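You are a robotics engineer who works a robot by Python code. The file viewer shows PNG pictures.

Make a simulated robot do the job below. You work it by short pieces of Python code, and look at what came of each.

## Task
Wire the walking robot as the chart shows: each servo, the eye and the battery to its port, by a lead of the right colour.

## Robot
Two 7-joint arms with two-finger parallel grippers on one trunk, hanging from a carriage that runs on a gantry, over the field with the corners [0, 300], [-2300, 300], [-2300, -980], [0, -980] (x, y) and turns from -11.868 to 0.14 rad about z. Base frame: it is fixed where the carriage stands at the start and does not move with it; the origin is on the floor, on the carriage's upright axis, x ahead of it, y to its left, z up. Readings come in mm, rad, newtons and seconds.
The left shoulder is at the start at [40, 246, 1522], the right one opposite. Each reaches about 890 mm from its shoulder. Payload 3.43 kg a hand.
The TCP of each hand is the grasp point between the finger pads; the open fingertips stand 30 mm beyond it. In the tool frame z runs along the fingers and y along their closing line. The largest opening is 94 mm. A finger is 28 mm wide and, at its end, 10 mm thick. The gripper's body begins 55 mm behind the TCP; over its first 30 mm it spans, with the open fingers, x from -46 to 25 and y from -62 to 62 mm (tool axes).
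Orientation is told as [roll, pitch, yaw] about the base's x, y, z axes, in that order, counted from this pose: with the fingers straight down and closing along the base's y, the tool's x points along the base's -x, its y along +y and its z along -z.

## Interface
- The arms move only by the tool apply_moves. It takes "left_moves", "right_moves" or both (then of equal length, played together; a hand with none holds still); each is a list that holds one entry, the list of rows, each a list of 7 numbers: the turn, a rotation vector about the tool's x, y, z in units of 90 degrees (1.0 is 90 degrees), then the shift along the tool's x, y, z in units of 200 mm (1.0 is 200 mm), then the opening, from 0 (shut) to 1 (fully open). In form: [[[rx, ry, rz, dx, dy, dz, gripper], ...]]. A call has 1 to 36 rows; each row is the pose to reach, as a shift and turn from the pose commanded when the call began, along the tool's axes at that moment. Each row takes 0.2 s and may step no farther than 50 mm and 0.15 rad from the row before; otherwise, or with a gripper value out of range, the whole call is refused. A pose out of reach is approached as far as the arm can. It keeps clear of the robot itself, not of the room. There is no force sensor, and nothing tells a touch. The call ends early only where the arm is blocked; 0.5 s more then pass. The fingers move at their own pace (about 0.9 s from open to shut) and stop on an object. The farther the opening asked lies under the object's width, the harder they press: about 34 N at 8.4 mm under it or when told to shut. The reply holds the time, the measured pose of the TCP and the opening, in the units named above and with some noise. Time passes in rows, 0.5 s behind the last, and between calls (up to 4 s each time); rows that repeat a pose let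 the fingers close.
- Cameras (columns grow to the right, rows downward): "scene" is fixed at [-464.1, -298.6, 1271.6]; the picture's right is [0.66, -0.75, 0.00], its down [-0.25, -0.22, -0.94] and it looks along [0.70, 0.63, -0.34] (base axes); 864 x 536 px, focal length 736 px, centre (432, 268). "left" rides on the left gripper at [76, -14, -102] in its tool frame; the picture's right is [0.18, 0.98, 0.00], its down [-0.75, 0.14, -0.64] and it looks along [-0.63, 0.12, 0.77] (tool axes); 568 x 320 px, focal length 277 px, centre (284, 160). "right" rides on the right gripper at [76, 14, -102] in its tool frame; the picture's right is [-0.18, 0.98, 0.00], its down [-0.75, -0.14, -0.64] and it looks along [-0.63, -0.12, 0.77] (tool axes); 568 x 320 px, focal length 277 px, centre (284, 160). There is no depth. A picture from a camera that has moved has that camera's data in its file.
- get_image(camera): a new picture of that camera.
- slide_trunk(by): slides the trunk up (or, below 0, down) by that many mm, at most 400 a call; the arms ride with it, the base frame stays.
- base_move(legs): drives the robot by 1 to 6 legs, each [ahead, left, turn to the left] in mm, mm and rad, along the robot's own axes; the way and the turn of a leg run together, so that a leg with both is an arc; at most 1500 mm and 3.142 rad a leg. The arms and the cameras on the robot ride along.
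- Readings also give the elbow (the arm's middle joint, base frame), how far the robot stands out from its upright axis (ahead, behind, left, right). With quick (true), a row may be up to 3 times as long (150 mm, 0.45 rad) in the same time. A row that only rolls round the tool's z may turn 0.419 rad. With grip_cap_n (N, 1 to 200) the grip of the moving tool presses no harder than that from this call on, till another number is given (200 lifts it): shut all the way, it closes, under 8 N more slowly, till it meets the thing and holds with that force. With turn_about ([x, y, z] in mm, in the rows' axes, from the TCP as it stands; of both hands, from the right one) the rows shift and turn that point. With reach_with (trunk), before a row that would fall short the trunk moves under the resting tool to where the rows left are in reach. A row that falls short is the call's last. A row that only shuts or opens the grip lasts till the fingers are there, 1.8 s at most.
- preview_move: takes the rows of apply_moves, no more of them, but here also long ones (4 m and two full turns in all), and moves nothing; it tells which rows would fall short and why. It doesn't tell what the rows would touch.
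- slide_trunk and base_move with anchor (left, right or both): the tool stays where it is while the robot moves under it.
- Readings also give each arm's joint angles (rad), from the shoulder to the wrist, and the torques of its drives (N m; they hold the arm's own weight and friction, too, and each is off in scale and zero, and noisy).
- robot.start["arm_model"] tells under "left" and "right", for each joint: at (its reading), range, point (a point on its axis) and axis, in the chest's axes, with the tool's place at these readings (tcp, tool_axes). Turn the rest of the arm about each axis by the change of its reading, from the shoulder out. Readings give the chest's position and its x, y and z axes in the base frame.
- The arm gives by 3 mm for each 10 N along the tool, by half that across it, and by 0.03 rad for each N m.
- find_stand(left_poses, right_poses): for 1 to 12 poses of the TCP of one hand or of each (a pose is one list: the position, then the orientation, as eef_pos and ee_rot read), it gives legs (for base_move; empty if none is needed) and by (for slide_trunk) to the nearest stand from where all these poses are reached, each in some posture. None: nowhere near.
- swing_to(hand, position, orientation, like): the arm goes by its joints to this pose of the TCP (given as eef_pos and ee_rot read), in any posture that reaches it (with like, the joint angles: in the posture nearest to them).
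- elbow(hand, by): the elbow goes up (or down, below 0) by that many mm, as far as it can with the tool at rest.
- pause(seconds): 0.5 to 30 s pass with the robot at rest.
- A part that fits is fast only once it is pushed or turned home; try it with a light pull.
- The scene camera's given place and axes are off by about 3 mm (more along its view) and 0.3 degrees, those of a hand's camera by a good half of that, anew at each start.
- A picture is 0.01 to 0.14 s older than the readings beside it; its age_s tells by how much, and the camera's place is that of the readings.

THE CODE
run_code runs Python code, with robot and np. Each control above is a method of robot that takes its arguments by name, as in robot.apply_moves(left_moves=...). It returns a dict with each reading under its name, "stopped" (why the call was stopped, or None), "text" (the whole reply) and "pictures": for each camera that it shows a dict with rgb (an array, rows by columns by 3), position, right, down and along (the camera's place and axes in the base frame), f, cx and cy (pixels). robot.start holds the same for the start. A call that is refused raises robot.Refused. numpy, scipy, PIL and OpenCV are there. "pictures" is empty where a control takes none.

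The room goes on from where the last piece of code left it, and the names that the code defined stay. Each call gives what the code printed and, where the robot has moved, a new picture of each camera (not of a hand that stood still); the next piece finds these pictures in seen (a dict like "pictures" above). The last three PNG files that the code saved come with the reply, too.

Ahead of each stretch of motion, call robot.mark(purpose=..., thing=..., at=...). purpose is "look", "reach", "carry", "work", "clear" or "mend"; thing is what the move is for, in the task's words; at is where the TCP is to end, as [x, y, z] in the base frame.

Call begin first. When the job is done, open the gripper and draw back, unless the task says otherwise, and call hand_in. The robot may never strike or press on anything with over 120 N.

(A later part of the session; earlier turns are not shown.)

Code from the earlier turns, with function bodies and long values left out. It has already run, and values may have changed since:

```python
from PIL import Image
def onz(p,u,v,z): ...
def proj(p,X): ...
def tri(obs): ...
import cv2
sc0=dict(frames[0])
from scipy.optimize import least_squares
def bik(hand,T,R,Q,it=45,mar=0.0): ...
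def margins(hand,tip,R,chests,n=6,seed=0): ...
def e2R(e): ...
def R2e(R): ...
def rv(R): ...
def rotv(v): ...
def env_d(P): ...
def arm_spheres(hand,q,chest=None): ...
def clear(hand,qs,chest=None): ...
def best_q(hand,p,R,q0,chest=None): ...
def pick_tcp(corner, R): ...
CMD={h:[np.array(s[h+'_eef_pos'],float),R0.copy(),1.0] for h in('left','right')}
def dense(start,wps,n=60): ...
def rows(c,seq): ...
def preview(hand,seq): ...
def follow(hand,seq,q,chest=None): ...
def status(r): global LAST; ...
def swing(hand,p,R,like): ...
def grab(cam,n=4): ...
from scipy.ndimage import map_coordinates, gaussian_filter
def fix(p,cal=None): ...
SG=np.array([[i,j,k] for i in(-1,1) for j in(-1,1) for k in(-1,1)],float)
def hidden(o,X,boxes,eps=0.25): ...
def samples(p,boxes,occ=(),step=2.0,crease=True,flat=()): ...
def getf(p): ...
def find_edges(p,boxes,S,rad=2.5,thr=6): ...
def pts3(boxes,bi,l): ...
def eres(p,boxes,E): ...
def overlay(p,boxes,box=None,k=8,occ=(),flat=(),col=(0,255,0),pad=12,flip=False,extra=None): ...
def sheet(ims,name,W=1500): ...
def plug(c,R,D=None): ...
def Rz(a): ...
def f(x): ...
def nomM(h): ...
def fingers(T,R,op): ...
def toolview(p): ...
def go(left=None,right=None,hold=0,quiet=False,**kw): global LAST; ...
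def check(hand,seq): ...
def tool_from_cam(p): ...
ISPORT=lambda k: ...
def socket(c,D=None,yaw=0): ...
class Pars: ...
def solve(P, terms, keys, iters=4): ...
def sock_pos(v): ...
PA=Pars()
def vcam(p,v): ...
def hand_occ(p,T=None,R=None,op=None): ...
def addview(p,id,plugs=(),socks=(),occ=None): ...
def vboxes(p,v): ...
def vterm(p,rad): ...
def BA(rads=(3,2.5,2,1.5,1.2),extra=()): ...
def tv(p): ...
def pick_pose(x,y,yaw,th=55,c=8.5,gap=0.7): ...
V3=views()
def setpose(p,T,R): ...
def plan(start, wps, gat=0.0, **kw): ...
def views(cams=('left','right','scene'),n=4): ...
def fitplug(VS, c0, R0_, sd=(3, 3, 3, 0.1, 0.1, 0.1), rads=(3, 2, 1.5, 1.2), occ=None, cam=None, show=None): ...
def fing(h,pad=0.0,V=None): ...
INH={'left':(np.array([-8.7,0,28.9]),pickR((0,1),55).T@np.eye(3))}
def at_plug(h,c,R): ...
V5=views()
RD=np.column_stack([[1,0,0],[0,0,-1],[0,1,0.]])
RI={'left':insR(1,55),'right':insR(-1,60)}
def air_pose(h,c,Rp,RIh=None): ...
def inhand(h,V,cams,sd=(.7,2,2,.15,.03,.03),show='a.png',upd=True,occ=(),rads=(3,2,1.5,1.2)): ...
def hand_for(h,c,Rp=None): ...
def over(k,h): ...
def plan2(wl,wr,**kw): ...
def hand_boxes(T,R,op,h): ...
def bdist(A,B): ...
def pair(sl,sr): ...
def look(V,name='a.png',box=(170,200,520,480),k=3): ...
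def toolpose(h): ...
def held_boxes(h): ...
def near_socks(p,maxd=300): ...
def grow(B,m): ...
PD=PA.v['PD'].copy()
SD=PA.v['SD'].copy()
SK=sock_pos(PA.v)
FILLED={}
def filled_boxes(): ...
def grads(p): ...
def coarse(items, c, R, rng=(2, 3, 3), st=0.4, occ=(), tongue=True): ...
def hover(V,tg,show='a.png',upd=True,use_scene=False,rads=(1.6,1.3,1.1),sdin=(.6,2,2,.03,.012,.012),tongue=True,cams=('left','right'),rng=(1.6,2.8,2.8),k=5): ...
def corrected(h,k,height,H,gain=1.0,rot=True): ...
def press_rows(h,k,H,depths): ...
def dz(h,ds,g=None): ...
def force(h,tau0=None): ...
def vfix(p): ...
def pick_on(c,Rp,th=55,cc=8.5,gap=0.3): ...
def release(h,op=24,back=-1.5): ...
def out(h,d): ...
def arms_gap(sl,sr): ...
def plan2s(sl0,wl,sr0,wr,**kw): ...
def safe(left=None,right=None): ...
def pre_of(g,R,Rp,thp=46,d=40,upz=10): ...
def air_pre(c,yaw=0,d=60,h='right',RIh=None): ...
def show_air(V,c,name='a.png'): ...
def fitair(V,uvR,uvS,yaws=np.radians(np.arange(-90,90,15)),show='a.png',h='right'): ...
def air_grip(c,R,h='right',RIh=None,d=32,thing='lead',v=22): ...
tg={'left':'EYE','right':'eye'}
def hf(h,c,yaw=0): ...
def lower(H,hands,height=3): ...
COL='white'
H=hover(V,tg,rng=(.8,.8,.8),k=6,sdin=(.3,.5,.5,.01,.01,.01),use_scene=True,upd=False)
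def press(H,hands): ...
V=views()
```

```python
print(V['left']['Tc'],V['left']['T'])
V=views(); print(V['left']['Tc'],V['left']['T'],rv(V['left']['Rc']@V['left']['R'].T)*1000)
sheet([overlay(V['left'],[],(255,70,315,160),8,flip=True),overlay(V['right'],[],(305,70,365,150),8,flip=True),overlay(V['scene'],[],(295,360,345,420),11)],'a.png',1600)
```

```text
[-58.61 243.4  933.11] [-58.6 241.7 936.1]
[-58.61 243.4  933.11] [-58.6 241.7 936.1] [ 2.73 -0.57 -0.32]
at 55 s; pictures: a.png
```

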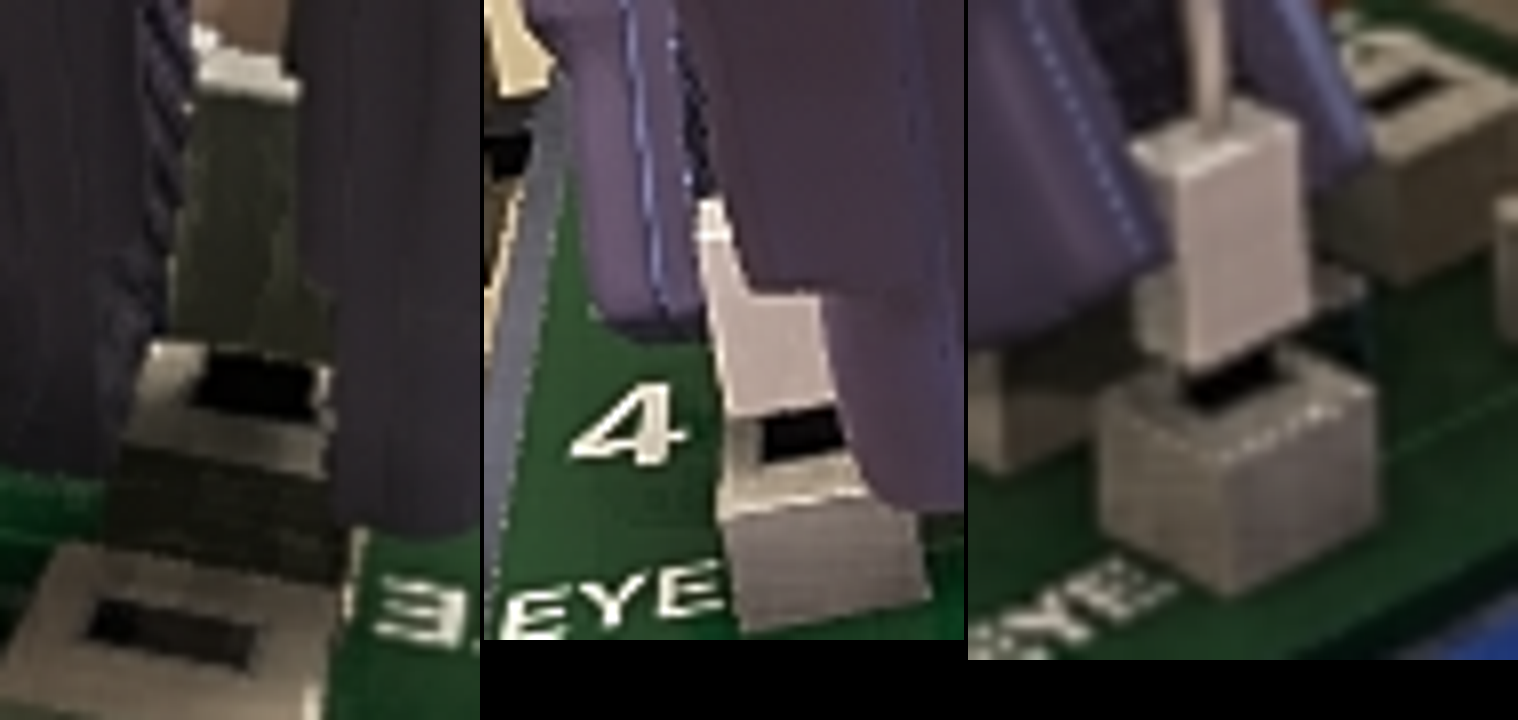

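```python
p0=CMD['left'][0]+[0,0.9,5.5]; Rc=CMD['left'][1]
r=go(left=[(p0+[0,0,d],Rc,0.) for d in(-8.5,-11,-12.7,-12.7)])
robot.mark(purpose='work',thing='white lead: light pull',at=(p0+[0,0,-6]).tolist())
r=go(left=[(p0+[0,0,d],Rc,0.) for d in(-9,-6,-6)])
V=views(); print(V['left']['Tc']); H2=hover(V,{'left':'EYE'},rng=(.4,.8,.8),k=7,sdin=(.3,1,1,.05,.01,.01),tongue=False,upd=False,use_scene=True)
```

```text
l [-58.3 242.1 928.3] err [ 0.7 -0.9  3.5] [-11.   2.   4.] op 12.7 q [-0.31  1.21 -1.5   1.89  0.18 -0.04 -0.16]
r [-34.1 145.1 969. ] err [ 0.4  0.5 -1.1] [ 0. -2. -2.] op 12.7 q [ 0.14  0.21 -1.96  1.76  0.27 -1.    0.13]
t 56.3 chest [-0.6, 0.6, 1522.7]
l [-59.4 241.6 929.2] err [-0.4 -1.4 -2.3] [ 2. -2.  6.] op 12.7 q [-0.31  1.21 -1.5   1.9   0.19 -0.07 -0.17]
r [-33.6 144.5 968.7] err [ 0.9 -0.1 -1.4] [ 0. -2. -2.] op 12.6 q [ 0.14  0.21 -1.96  1.76  0.27 -1.    0.13]
t 57.0 chest [-0.4, -1.0, 1521.5]
[-57.75 242.14 928.39]
  fit [(1588, 0.35), (826, 0.26), (46, 0.14)] d [array([ 0.7,  1.4,  0.3,  0.4,  0.4, -2.3]), array([ 0. ,  0.9,  0.5, -0.2,  0.7,  0.3])]
left EYE tip-slot [-0.37 -0.09 -6.88] tilt [-2.9 -0.  -0.3] inhand change [-0.29 -0.68  0.84] [-2.8  0.4  0.1] sd [0.06 0.07 0.13]
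at 57 s; pictures: scene, left, a.png
```

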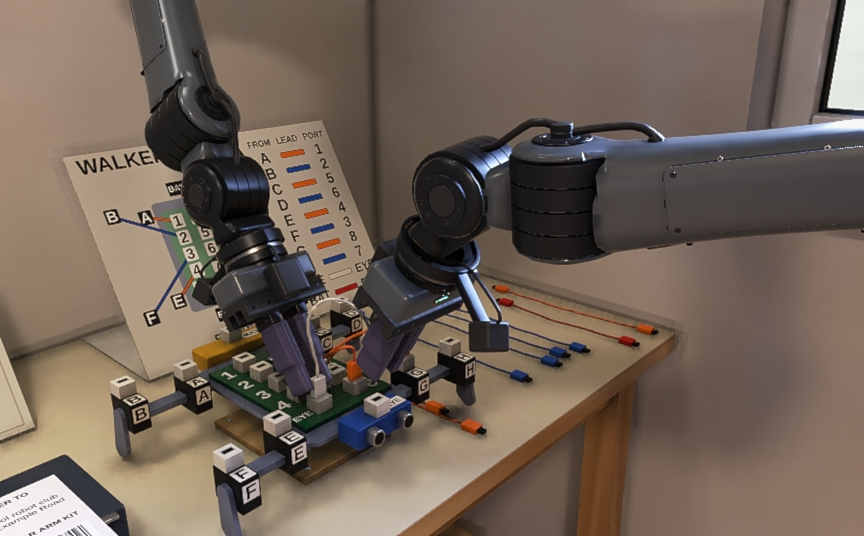

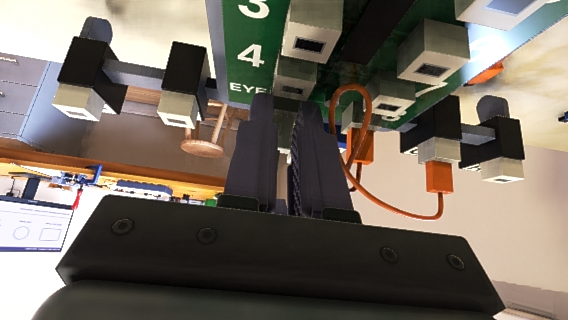

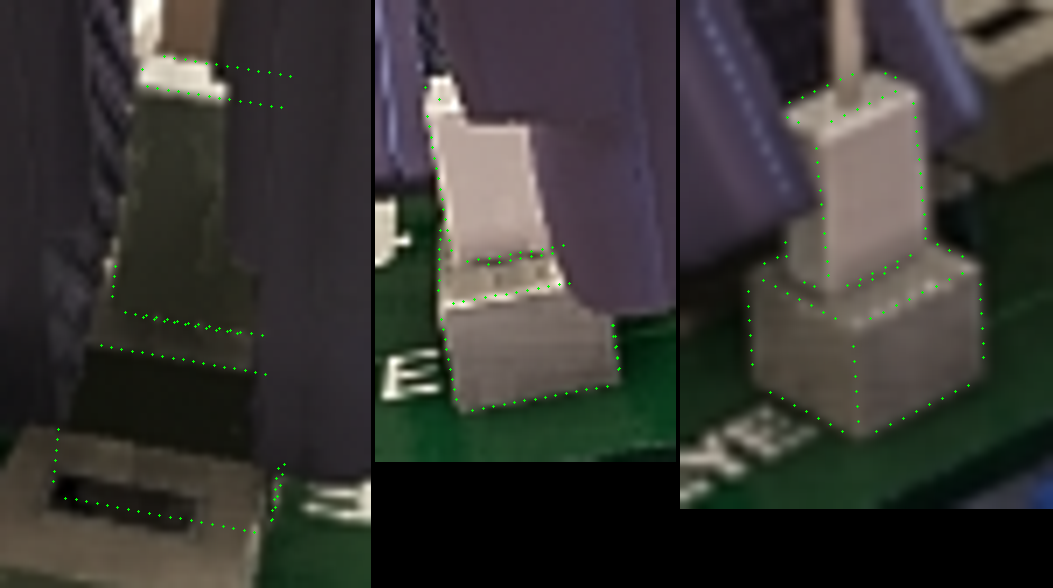

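```python
FILLED['EYE']='white'
def letgo(hands,op=24):
    robot.mark(purpose='clear',thing=COL+' lead',at=out(hands[0],50)[0].tolist())
    r=go(**{h:[(CMD[h][0]+[0,0,-1.6],CMD[h][1],op/94)] for h in hands},hold=1,quiet=True)
    assert all(r[h+'_opening']>op-5 for h in hands)
letgo(['left'])
w=out('left',35); seq=plan(CMD['left'],[w,(w[0]+[0,15,55],w[1],None)],v=30,rnd=3); safe(seq)
r=go(left=seq)
```

```text
l [ -60.   277.6 1014.5] err [-1.2 -0.1  0.7] [ 2. -0.  4.] op 23.5 q [-0.38  1.48 -1.52  2.15  0.27 -0.04 -0.2 ]
r [-32.9 144.9 968.5] err [ 1.6  0.3 -1.6] [ 0. -2. -2.] op 12.6 q [ 0.14  0.21 -1.96  1.76  0.27 -1.    0.13]
t 59.7 chest [-0.5, 0.3, 1521.6]
at 60 s; pictures: scene, left
```

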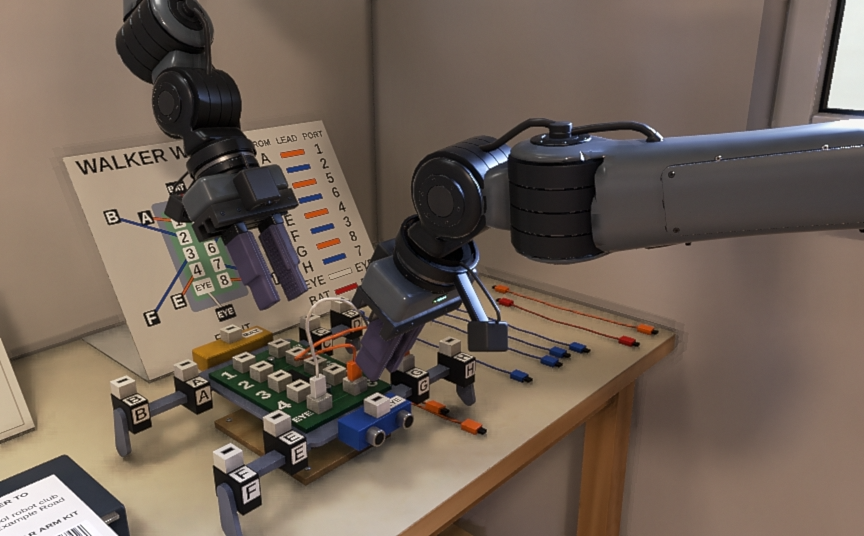

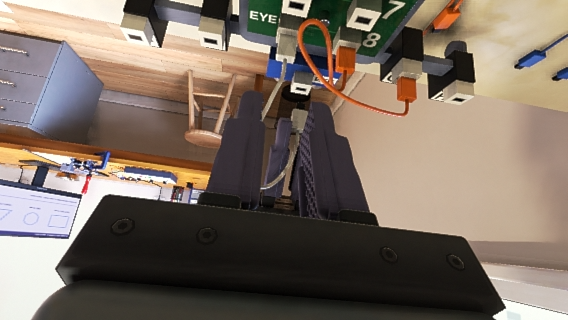

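```python
V=views(); print([V[h]['Tc']-V[h]['T'] for h in('left','right')]); H=hover(V,{'right':'eye'},k=6)
overlay(V['scene'],[],(230,260,450,420),5).save('b.png')
```

```text
[array([ 0.34, -0.98,  0.31]), array([-1.97, -0.62,  1.8 ])]
  fit [(790, 0.27), (867, 0.25)] d [array([ 0.4,  1.2,  0.4,  0.2, -0.6, -0.5]), array([-0.7,  1.4,  0.6,  1.2,  0.6,  0.4])]
right eye tip-slot [ 0.66  3.07 18.13] tilt [ 0.3 -0.7 -0.8] inhand change [-0.18 -0.17 -0.26] [ 0.5  0.2 -0.6] sd [0.05 0.07 0.12]
at 60 s; pictures: a.png, b.png
```

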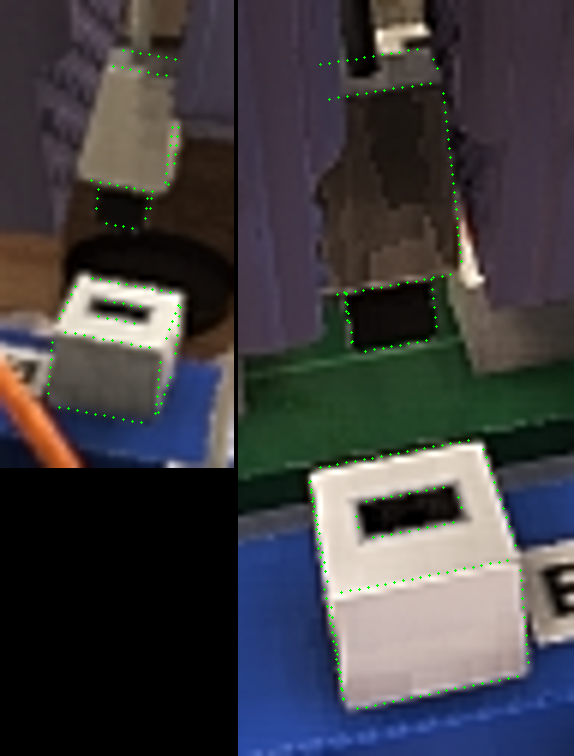

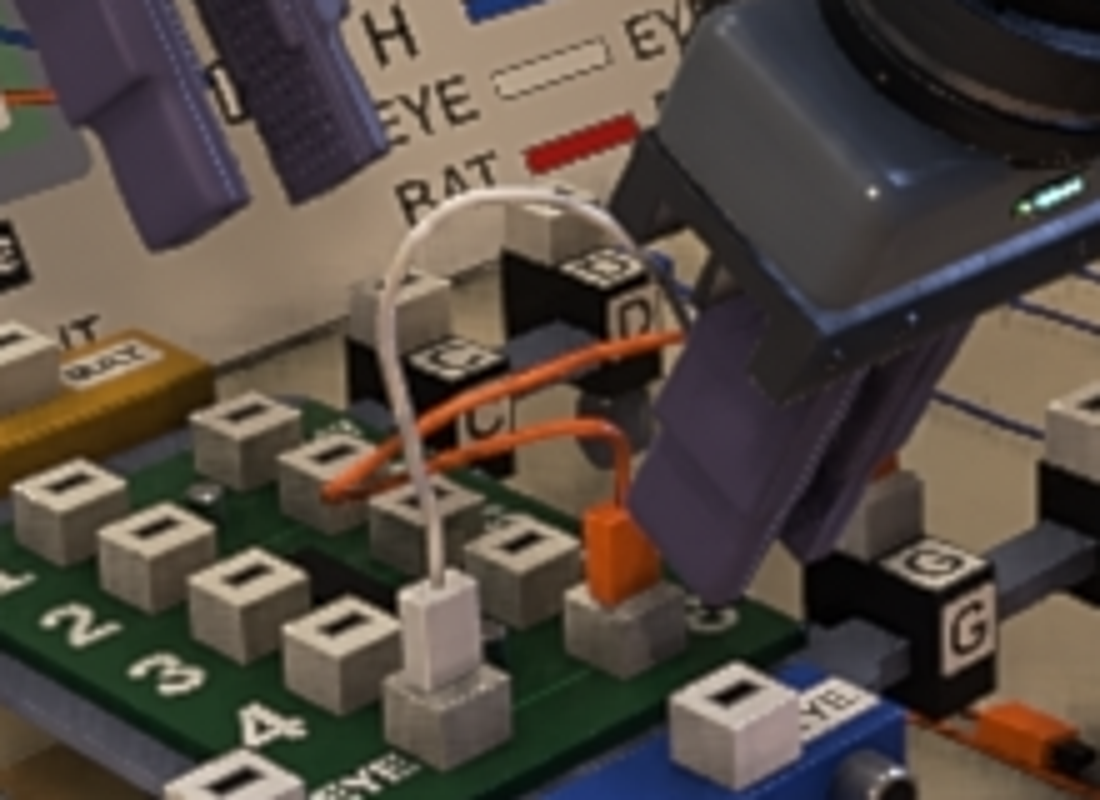

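```python
r=lower(H,['right'],2.5)
V=views(); H=hover(V,{'right':'eye'},rng=(.8,.8,.8),k=7,sdin=(.3,.5,.5,.01,.01,.01))
```

```text
l [ -59.5  277.6 1014.4] err [-0.7 -0.1  0.6] [ 2. -1.  5.] op 23.5 q [-0.37  1.48 -1.52  2.15  0.26 -0.04 -0.2 ]
r [-36.3 142.7 954.5] err [-1.8  0.9 -0. ] [-3.  1.  3.] op 12.6 q [ 0.13  0.22 -1.92  1.72  0.2  -0.97  0.15]
t 60.9 chest [-0.5, 0.4, 1521.6]
  fit [(799, 0.27), (792, 0.24)] d [array([ 0.5,  1. ,  0.5, -1.2, -0.1, -0.9]), array([ 1.7,  0.4,  0.1, -1.4, -2. , -0.2])]
right eye tip-slot [-1.11 -0.52  3.49] tilt [-0.5  1.3 -0.1] inhand change [0.4  0.03 0.08] [-0.2  0.3  1.3] sd [0.06 0.06 0.1 ]
at 61 s; pictures: scene, right, a.png
```

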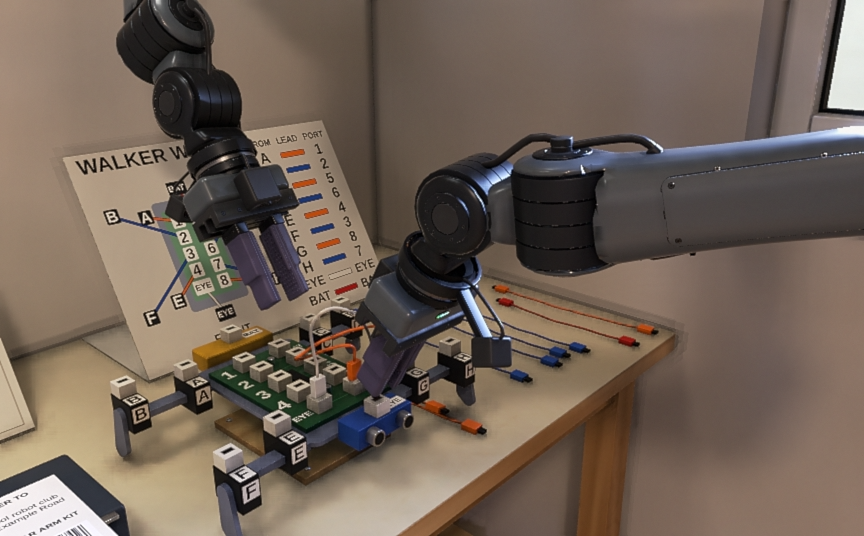

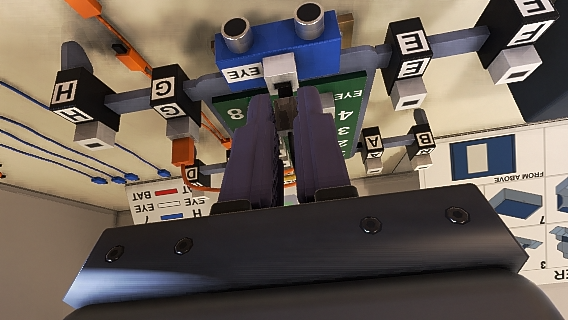

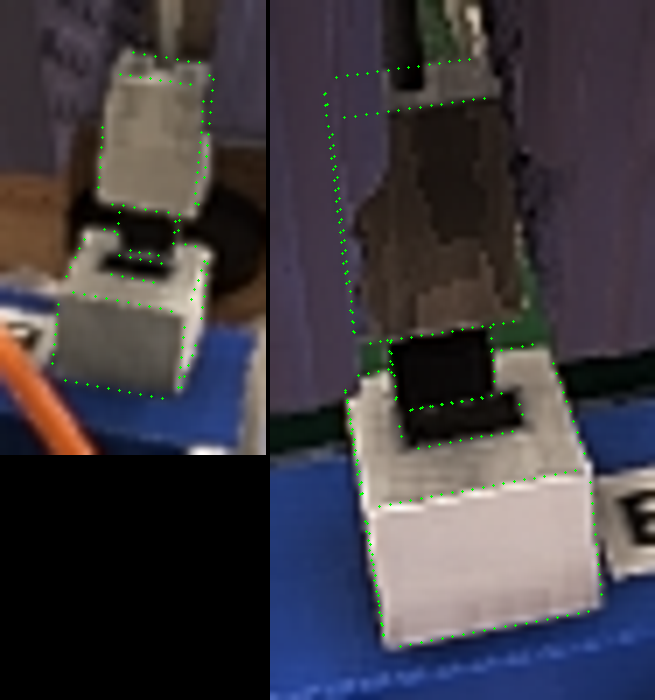

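```python
def fing_at(T,R,op,pad=0.0):
    return [(c,Rr,hf+[pad-1,0,pad]) for c,Rr,hf in fingers(T,R,op+0.8)]+[(T+R@[0,0,-78],R,np.array([26,58,24.]))]
def hover(V,tg,show='a.png',upd=True,use_scene=False,rads=(1.6,1.3,1.1),sdin=(.6,2,2,.03,.012,.012),tongue=True,cams=('left','right'),rng=(1.6,2.8,2.8),k=5):
    P=Pars()
    for h in('left','right'):
        P.add('d'+h,np.zeros(6),[1.]*3+[.002]*3)
        if h in V: P.v['d'+h][:3]=P.m['d'+h][:3]=(V[h]['Tc']-V[h]['T'])*(0.3 if np.linalg.norm(V[h]['Tc']-V[h]['T'])<2.9 else 1)+[0.3,0.8,0.1]
    for h in tg: P.add('x'+h,np.zeros(6),sdin)
    def tp(h,v):
        T,R=toolpose(h); return T+v['d'+h][:3],rotv(v['d'+h][3:])@R
    def cam(c,v):
        if c=='scene': return fix(V[c])
        q=dict(V[c]); setpose(q,*tp(c,v)); return fix(q)
    def pp(h,v):
        T,R=tp(h,v); Rp=R@INH[h][1]; x=v['x'+h]; return T+R@INH[h][0]+Rp@x[:3],Rp@rotv(x[3:])
    socks={c:near_socks(V[c],330) for c in cams}
    occf=lambda:[b for h in('left','right') for b in fing_at(*tp(h,P.v),LAST[h+'_opening'])]+filled_boxes()
    hb=[b for h in tg for b in grow(held_boxes(h),1)]
    def boxes(c,v,pl=True):
        B=[]
        if pl:
            for h in tg: B+=plug(*pp(h,v))[:2 if tongue else 1]
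        fl=[]
        for kk in socks.get(c,[]): B+=socket(SK[kk],SD,PA.v['W'][2]); fl.append(len(B)-1)
        return B,tuple(fl)
    cs=list(cams)+(['scene'] if use_scene else [])
    sb=[socket(SK[kk])[0] for kk in SK]
    big=[b for h in('left','right') for b in hand_boxes(*toolpose(h),13,h)[4:]]
    def run(rad,pl):
        T=[]; occ0=occf()
        for c in (cs if pl else cams):
            q=cam(c,P.v); q['F']=getf(V[c]); B,fl=boxes(c,P.v,pl); oc=occ0+sb+(big if c=='scene' else [])+([] if pl else hb)
            E=find_edges(q,B,samples(q,B,oc,step=1.5,flat=fl),rad)
            T.append((lambda v,c=c,E=E:eres(cam(c,v),boxes(c,v,pl)[0],E)/(0.35 if c!='scene' else 1.0),list(P.v),1.5))
        return T,solve(P,T,list(P.v) if pl else['dleft','dright'],2)
    for rad in(4,3,2.2,1.5): run(rad,False)
    for h in tg:
        P.v['x'+h][:3]=coarse([(V[c],cam(c,P.v)) for c in cs],*pp(h,P.v),rng=rng,occ=occf()+sb,tongue=tongue)
    for rad in rads: T,sd=run(rad,True)
    print('  fit',[(len(t[0](P.v)),round(float(np.sqrt(np.mean(t[0](P.v)**2))*.35),2)) if len(t[0](P.v)) else 0 for t in T],'d',[(P.v['d'+h]*[1,1,1,1e3,1e3,1e3]).round(1) for h in('left','right')])
    out={}
    for h,kk in tg.items():
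        c,R=pp(h,P.v); tip=c+R[:,1]*(PD[1]/2+PD[4]); out[h]=(c,R,tip-SK[kk],tp(h,P.v))
        print(h,kk,'tip-slot',(tip-SK[kk]).round(2),'tilt',np.degrees(rv(R@RD.T)).round(1),'inhand change',P.v['x'+h][:3].round(2),np.degrees(P.v['x'+h][3:]).round(1),'sd',sd['x'+h][:3].round(2))
    if show:
        ims=[]
        for h,kk in tg.items():
            for c in cs:
                q=cam(c,P.v); B=plug(*pp(h,P.v))+socket(SK[kk])
                if (B[0][0]-q['position'])@q['along']<30: continue
                uv=proj(q,B[0][0])
                if c!='scene' and not(0<uv[0]<568 and 0<uv[1]<260): continue
                ims.append(overlay(q,B,k=k if c!='scene' else k*1.3,pad=7,occ=occf(),flat=(3,),flip=c!='scene'))
        sheet(ims,show,1700)
    if upd:
        for h in tg:
            T,R=tp(h,P.v); c,Rp=pp(h,P.v); INH[h]=(R.T@(c-T),R.T@Rp)
    return out
def press(H,hands,bias=(0,0,0)):
    z0={h:LAST[h+'_eef_pos'][2] for h in hands}; h0={h:H[h][2][2] for h in hands}
    est=lambda h:round(float(h0[h]+LAST[h+'_eef_pos'][2]-z0[h]),1)
    base={h:corrected(h,tg[h],0,H,rot=False) for h in hands}
    # the hands yield away from their lean under load, so lean the aim a little the other way
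    lean={h:-CMD[h][1][:,2]*[1,1,0]/np.linalg.norm(CMD[h][1][:2,2]) for h in hands}
    mk=lambda ds,s=0.3:{h:[(base[h][0]+[0,0,d]+lean[h]*s+bias,base[h][1],CMD[h][2]) for d in ds] for h in hands}
    robot.mark(purpose='work',thing='%s lead into %s'%(COL,' and '.join(tg[h] for h in hands)),at=(base[hands[0]][0]+[0,0,-8]).tolist())
    go(**mk([1.5,0.3,-1.2,-3,-5,-5.5]),quiet=True); e={h:est(h) for h in hands}; print('entered',e)
    if max(e.values())>-2.5: status(LAST); print('NOT ENTERED'); return False
    go(**mk([-8.5,-11,-12.7,-12.7],0.7),quiet=True); e1={h:est(h) for h in hands}; print('pressed',e1)
    robot.mark(purpose='work',thing='%s lead: light pull'%COL,at=(base[hands[0]][0]+[0,0,-6]).tolist())
    go(**mk([-9,-6.0,-6.0]),quiet=True); e2={h:est(h) for h in hands}; print('pulled (cmd -6.0)',e2)
    return True
def seated(hands,use_scene=False):
    global V
    V=views(); return hover(V,{h:tg[h] for h in hands},rng=(.4,.8,.8),k=6,sdin=(.3,1,1,.04,.01,.01),tongue=False,upd=False,use_scene=use_scene)
H=hover(V,{'right':'eye'},rng=(.8,.8,.8),k=7,sdin=(.5,.5,.5,.01,.02,.02),show=None)
ok=press(H,['right']); H2=seated(['right'])
```

```text
fit [(794, 0.27), (802, 0.26)] d [array([ 0.6,  1. ,  0.5, -1.6,  0. , -0.9]), array([ 1.7,  0.4,  0.1, -1.4, -2. , -0.2])]
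right eye tip-slot [-1.19 -0.55  3.47] tilt [-0.7  1.1 -0. ] inhand change [-0.15  0.02  0.02] [-0.2 -0.1 -0.2] sd [0.05 0.06 0.1 ]
entered {'right': -2.7}
pressed {'right': -6.8}
pulled (cmd -6.0) {'right': -6.6}
  fit [(774, 0.27), (719, 0.25)] d [array([-1.2,  1.2, -0.4, -1.8, -0.3, -0.7]), array([ 0.4,  0.5, -1. , -0.9, -0.7,  0.8])]
right eye tip-slot [-0.04 -0.38 -7.72] tilt [-0.8  0.9 -0.1] inhand change [-0.22 -0.03  0.01] [-0.3  0.1 -0.2] sd [0.05 0.07 0.11]
at 64 s; pictures: scene, right, a.png
```

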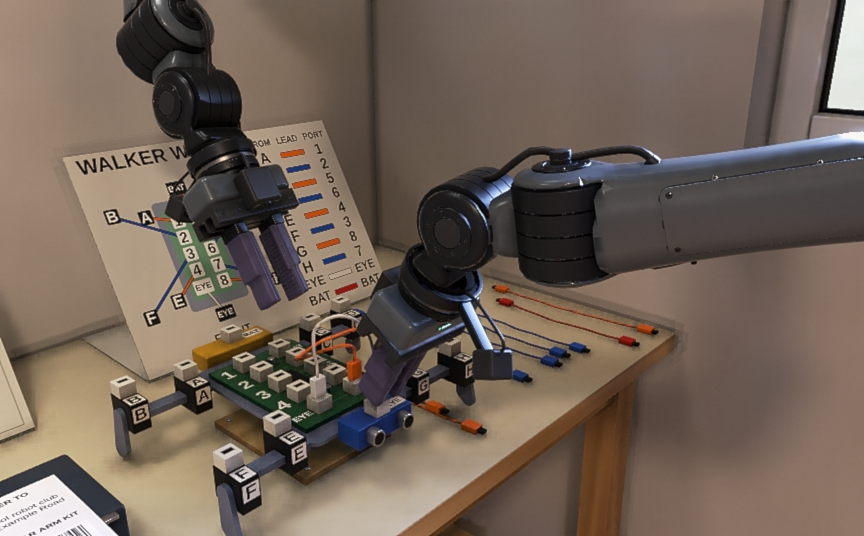

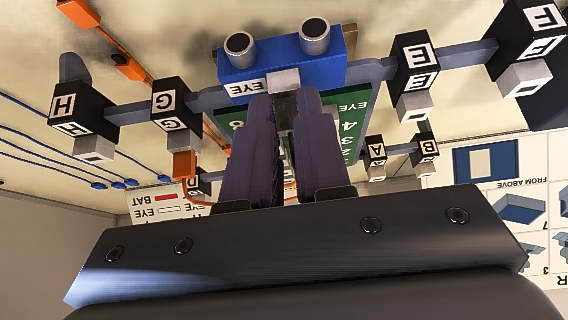

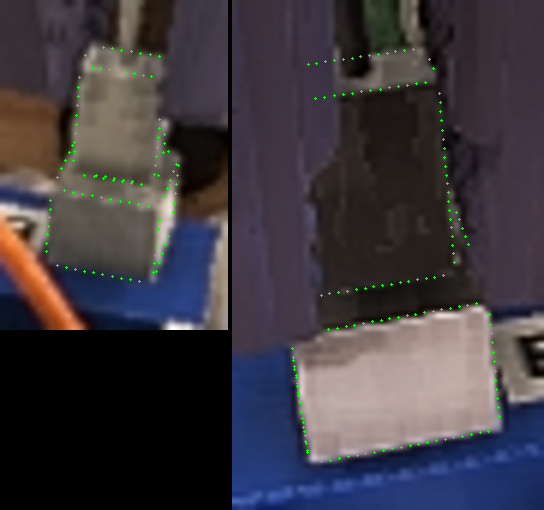

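```python
from scipy.interpolate import CubicSpline
from scipy.ndimage import distance_transform_edt
FILLED['eye']='white'
def cmask(p,col):
    hsv=cv2.cvtColor(p['rgb'],cv2.COLOR_RGB2HSV).astype(int); H_,S_,V_=hsv[...,0],hsv[...,1],hsv[...,2]
    if col=='orange': return (H_>=3)&(H_<=14)&(S_>150)&(V_>60)
    if col=='blue': return (H_>=103)&(H_<=125)&(S_>110)&(V_>35)
    if col=='red': return ((H_<=3)|(H_>=172))&(S_>150)&(V_>45)
def trace(VS,col,a,b,mids,L,occ=None):
    A=SK[a]+[0,0,20];B=SK[b]+[0,0,20]; t=np.linspace(0,1,len(mids)+2); u=np.linspace(0,1,50)
    D=[distance_transform_edt(~cmask(p,col)) for p in VS]; Q=[fix(p) for p in VS]
    occ=[bb for h in('left','right') for bb in hand_boxes(*toolpose(h),LAST[h+'_opening'],h)[:7]]
    def cur(x): return CubicSpline(t,np.vstack([A,x.reshape(-1,3),B]),bc_type=((1,[0,0,L]),(1,[0,0,-L])))(u)
    x=np.ravel(mids).astype(float)
    for it in range(3):
        vis=[~hidden(q['position'],cur(x),occ) for q in Q]
        def f(x):
            C=cur(x); r=[]
            for q,d,w in zip(Q,D,vis):
                uv=proj(q,C)-.5; ok=w&(uv[:,0]>0)&(uv[:,1]>0)&(uv[:,0]<d.shape[1])&(uv[:,1]<d.shape[0])
                r.append(map_coordinates(d,[uv[:,1],uv[:,0]],order=1,mode='nearest')*ok)
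            return np.r_[np.concatenate(r),(np.linalg.norm(np.diff(C,axis=0),axis=1)-L/49)*1.0,np.diff(C,2,axis=0).ravel()*0.5]
        x=least_squares(f,x,loss='soft_l1').x
    return cur(x)
V=views()
CG8=trace([V['left'],V['scene']],'orange','8','G',[(-15,240,938),(-33,275,930),(-35,295,932),(-5,270,945),(30,230,950)],231)
print(CG8[::4].round())
sheet([overlay(fix(V['left']),[],(260,0,440,130),4,extra=CG8),overlay(fix(V['scene']),[],(270,290,430,410),4.4,extra=CG8)],'a.png')
print('shin H',tri([(fix(sc0),470,405),(vfix(V5['right']),317,76.5)]),'shin D',tri([(fix(sc0),353,353),(vfix(V5['right']),568-616/2.5,320-441/2.5)]))
print('far plugs',[onz(vfix(V5['right']),568-u/2.5,320-v/2.5,824) for u,v in[(562,417),(548,443)]])
print('wall',[onz(vfix(V3['left']),u,v,820) for u,v in[(441,10),(446,100),(452,200)]],[onz(vfix(V3['left']),u,v,820) for u,v in[(457,10),(462,100),(468,200)]])
```

```text
[[-10. 218. 920.]
 [-11. 228. 932.]
 [-18. 245. 934.]
 [-36. 254. 933.]
 [-51. 253. 931.]
 [-50. 243. 932.]
 [-37. 232. 936.]
 [-22. 227. 943.]
 [ -7. 227. 951.]
 [ 11. 228. 955.]
 [ 29. 225. 954.]
 [ 43. 215. 947.]
 [ 49. 207. 933.]]
shin H (array([123.53, 171.09, 828.25]), [array([0., 0.]), array([0., 0.])]) shin D (array([124.88, 372.53, 829.  ]), [array([-0. , -0.3]), array([ 0. , -0.2])])
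far plugs [array([ 81.11, 455.36, 824.  ]), array([ 72.43, 401.97, 824.  ])]
wall [array([488.74, 535.93, 820.  ]), array([488.06, 460.42, 820.  ]), array([487.74, 392.16, 820.  ])] [array([502.3 , 539.31, 820.  ]), array([500.27, 462.62, 820.  ]), array([498.74, 393.47, 820.  ])]
at 64 s; pictures: a.png
```

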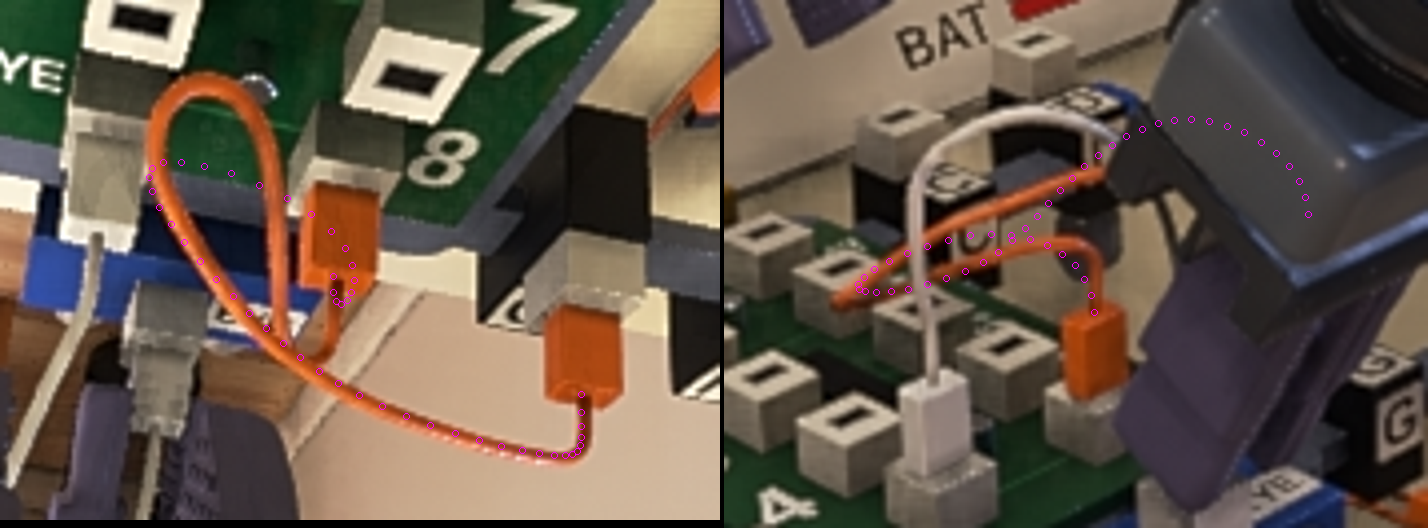

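```python
X,e=tri([(fix(V['left']),310,20.5),(fix(V['scene']),296.4,358.9)]); print(X,e)
CG8=trace([V['left'],V['scene']],'orange','8','G',[(-14,230,936),(-20,255,932),X+[10,-8,0],X+[-8,-3,0],(-40,255,932),(-20,235,942),(10,222,947),(38,213,947)],231)
print(CG8[::4].round())
sheet([overlay(fix(V['left']),[],(260,0,440,130),4,extra=CG8),overlay(fix(V['scene']),[],(270,290,430,410),4.4,extra=CG8)],'a.png')
```

```text
[-49.02 262.54 922.81] [array([-0.9, -1. ]), array([ 0.6, -0.5])]
[[-10. 218. 920.]
 [-10. 223. 935.]
 [-16. 238. 943.]
 [-25. 251. 939.]
 [-36. 255. 925.]
 [-49. 261. 922.]
 [-46. 263. 925.]
 [-33. 254. 933.]
 [-25. 237. 945.]
 [ -6. 226. 950.]
 [ 19. 221. 952.]
 [ 40. 215. 948.]
 [ 49. 207. 933.]]
at 64 s; pictures: a.png
```

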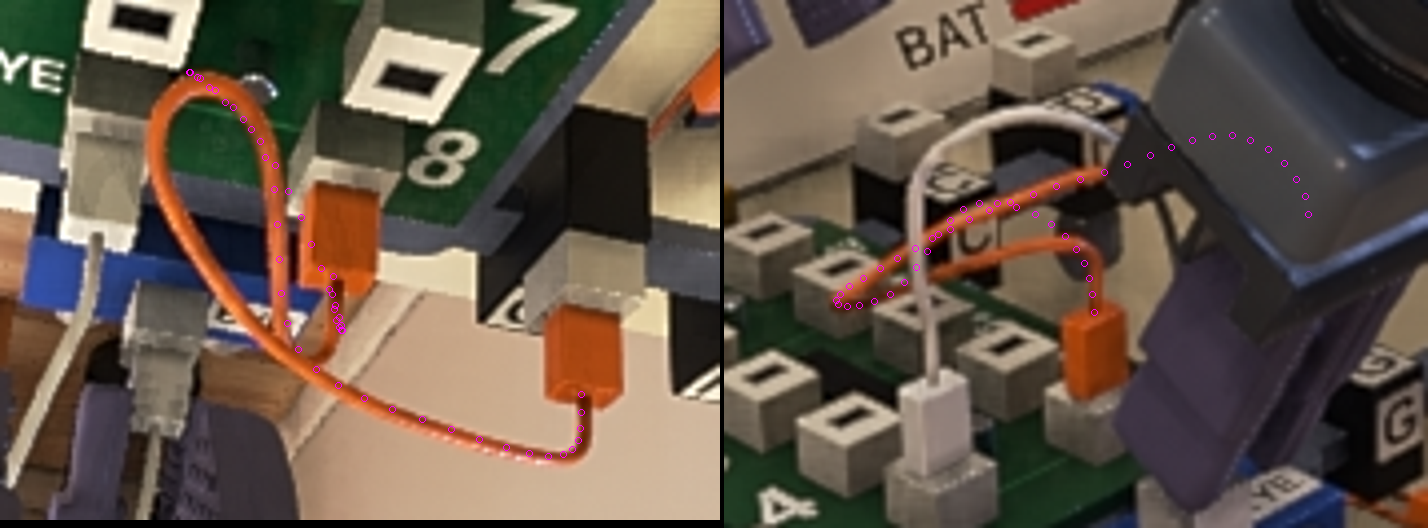

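```python
letgo(['right'])
Rl=RI['left']; tipP=np.array([-47,268,924.])
wl=[(tipP-58*Rl[:,2]+[0,0,6],Rl,40)]
wr=[out('right',55),(np.array([100,40,985.]),RI['right'],None),(np.array([235,0,940.]),RI['right'],40)]
sr=plan(CMD['right'],wr,rnd=5,gat=0.4); sl=plan(CMD['left'],wl,v=15); safe(sl+[sl[-1]]*(len(sr)-len(sl)),sr)
robot.mark(purpose='mend',thing='orange lead (its loop lies over the ports)',at=wl[0][0].tolist())
r=go(left=sl,right=sr)
```

```text
l [-46.5 301.7 978.2] err [0.5 0.4 0.7] [ 4. -2.  5.] op 40.1 q [-0.34  1.43 -1.49  2.    0.21  0.05 -0.14]
r [236.4   0.5 940.9] err [1.4 0.5 0.9] [ 1.  4. -0.] op 39.9 q [ 0.39  0.58 -1.4   1.77 -0.61 -0.57  0.48]
t 67.2 chest [-1.7, 0.2, 1522.3]
at 67 s; pictures: scene, right, left
```

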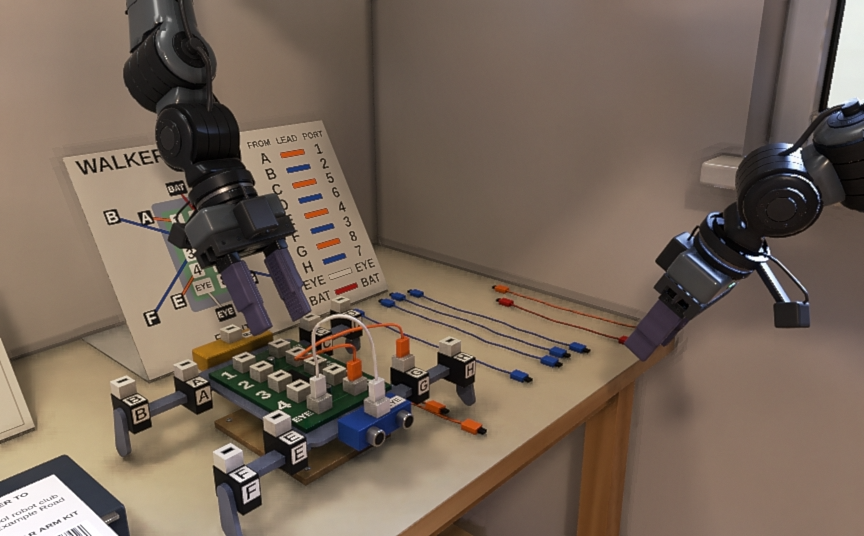

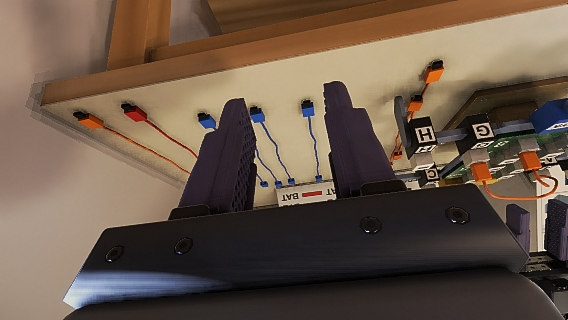

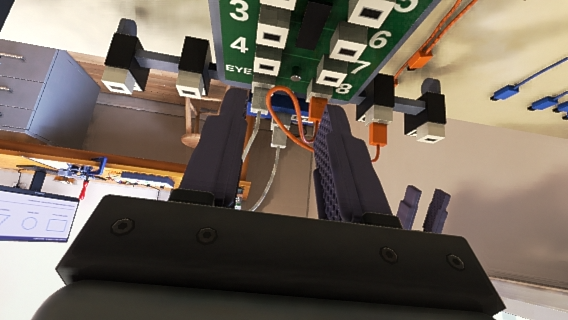

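```python
Vp=V; V=views()
def trace(VS,col,a,b,mids,L,rois):
    A=SK[a]+[0,0,20];B=SK[b]+[0,0,20]; t=np.linspace(0,1,len(mids)+2); u=np.linspace(0,1,120); Q=[fix(p) for p in VS]; PX=[]
    for p,q,(x0,y0,x1,y1) in zip(VS,Q,rois):
        m=cmask(p,col).astype(np.uint8)
        for k in(a,b):
            c,R,hf=plug(SK[k]+[0,0,10],RD)[0]; cv2.fillConvexPoly(m,cv2.convexHull(proj(q,c+(SG*(hf+2))@R.T).astype(np.int32)),0)
        yy,xx=np.nonzero(m[y0:y1,x0:x1]); P=np.c_[xx+x0,yy+y0]+.5; PX.append(P[np.random.default_rng(0).permutation(len(P))[:150]])
    def cur(x): return CubicSpline(t,np.vstack([A,x.reshape(-1,3),B]),bc_type=((1,[0,0,L]),(1,[0,0,-L])))(u)
    def f(x):
        C=cur(x); r=[np.linalg.norm(P[:,None]-proj(q,C)[None],axis=2).min(1) for q,P in zip(Q,PX) if len(P)]
        return np.r_[np.concatenate(r),(np.linalg.norm(np.diff(C,axis=0),axis=1)-L/119)*3,np.diff(C,2,axis=0).ravel()*3]
    o=least_squares(f,np.ravel(mids).astype(float),loss='soft_l1',f_scale=1.5); return cur(o.x),o.cost
CG8,cost=trace([V['left'],Vp['left'],V['scene'],V['right']],'orange','8','G',[(-14,230,936),(-22,252,932),(-35,272,928),(-52,268,925),(-45,248,932),(-22,232,942),(10,222,947),(38,213,947)],231,[(260,80,392,170),(290,10,420,125),(290,315,410,365),(470,160,568,205)])
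print(cost,CG8[::8].round())
sheet([overlay(fix(V['left']),[],(230,60,410,190),4,extra=CG8[::3]),overlay(fix(V['scene']),[],(270,290,430,410),4.4,extra=CG8[::3])],'a.png')
```

```text
622.4415430757119 [[-10. 218. 920.]
 [-12. 217. 935.]
 [-17. 221. 941.]
 [-26. 231. 937.]
 [-30. 243. 930.]
 [-35. 254. 925.]
 [-46. 261. 922.]
 [-53. 260. 924.]
 [-50. 250. 933.]
 [-38. 240. 943.]
 [-22. 232. 949.]
 [ -5. 225. 951.]
 [ 16. 218. 950.]
 [ 37. 213. 947.]
 [ 48. 208. 939.]]
at 67 s; pictures: a.png
```

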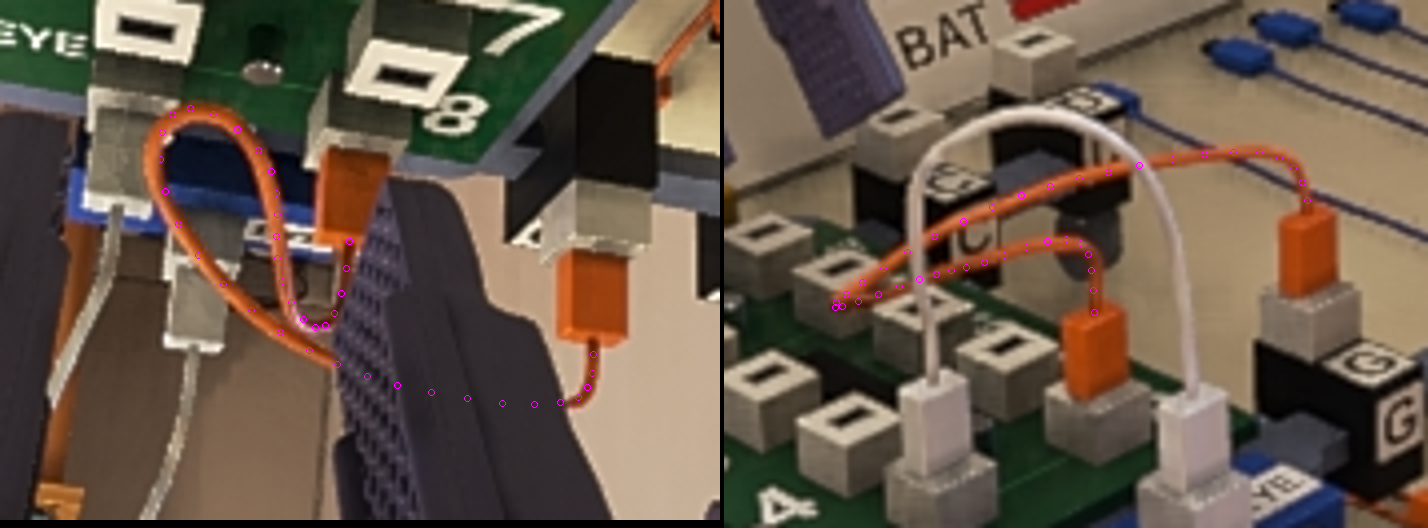

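```python
tp_=lambda p:np.array(p,float)-30*Rl[:,2]
g=tp_((-43,251,919))
seq=plan(CMD['left'],[(g,Rl,None)],v=16); safe(seq)
robot.mark(purpose='mend',thing='orange lead (its loop)',at=g.tolist())
r=go(left=seq+[(g,Rl,8/94)],hold=1)
seq=plan(CMD['left'],[(tp_(p),Rl,None) for p in[(-27,243,968),(5,212,988),(22,170,970),(26,148,938)]],v=22,rnd=4); safe(seq)
robot.mark(purpose='mend',thing='orange lead (its loop)',at=seq[-1][0].tolist())
r=go(left=seq)
```

```text
l [-42.2 267.2 943.9] err [ 0.8 -1.   0.3] [ 4. -2.  5.] op 8.5 q [-0.31  1.3  -1.47  1.93  0.16 -0.01 -0.14]
r [235.9   0.6 940.9] err [0.9 0.6 0.9] [-3.  5.  0.] op 39.9 q [ 0.39  0.58 -1.4   1.77 -0.61 -0.57  0.48]
t 69.7 chest [-1.7, 0.2, 1522.3]
l [ 26.  164.5 962.9] err [ 0.  -0.7  0.3] [ 4. -2.  5.] op 8.0 q [-0.15  1.16 -1.44  2.09 -0.   -0.32 -0.06]
r [235.9   0.4 940.9] err [0.9 0.4 0.9] [-3.  5.  0.] op 39.9 q [ 0.39  0.58 -1.4   1.77 -0.61 -0.57  0.48]
t 72.3 chest [-1.5, 0.3, 1521.0]
at 72 s; pictures: scene, left
```

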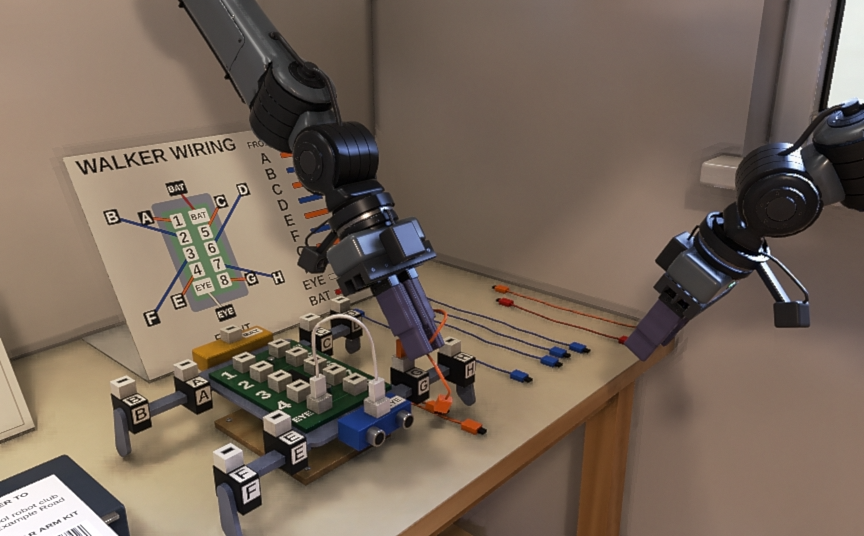

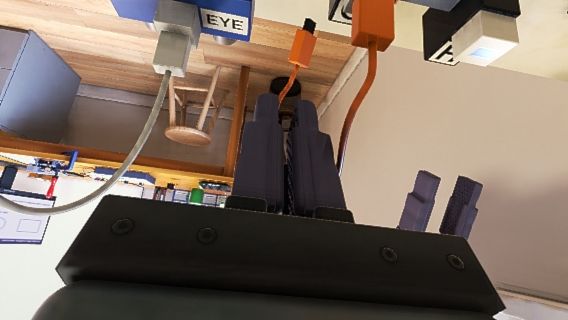

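```python
del FILLED['8']
V=views()
sheet([overlay(V['scene'],[],(340,280,500,440),5),overlay(V['left'],[],(230,0,420,130),4,flip=True)],'a.png',1600)
Image.fromarray(V['right']['rgb']).rotate(180).resize((1136,640),Image.BICUBIC).save('b.png')
```

```text
at 72 s; pictures: a.png, b.png
```

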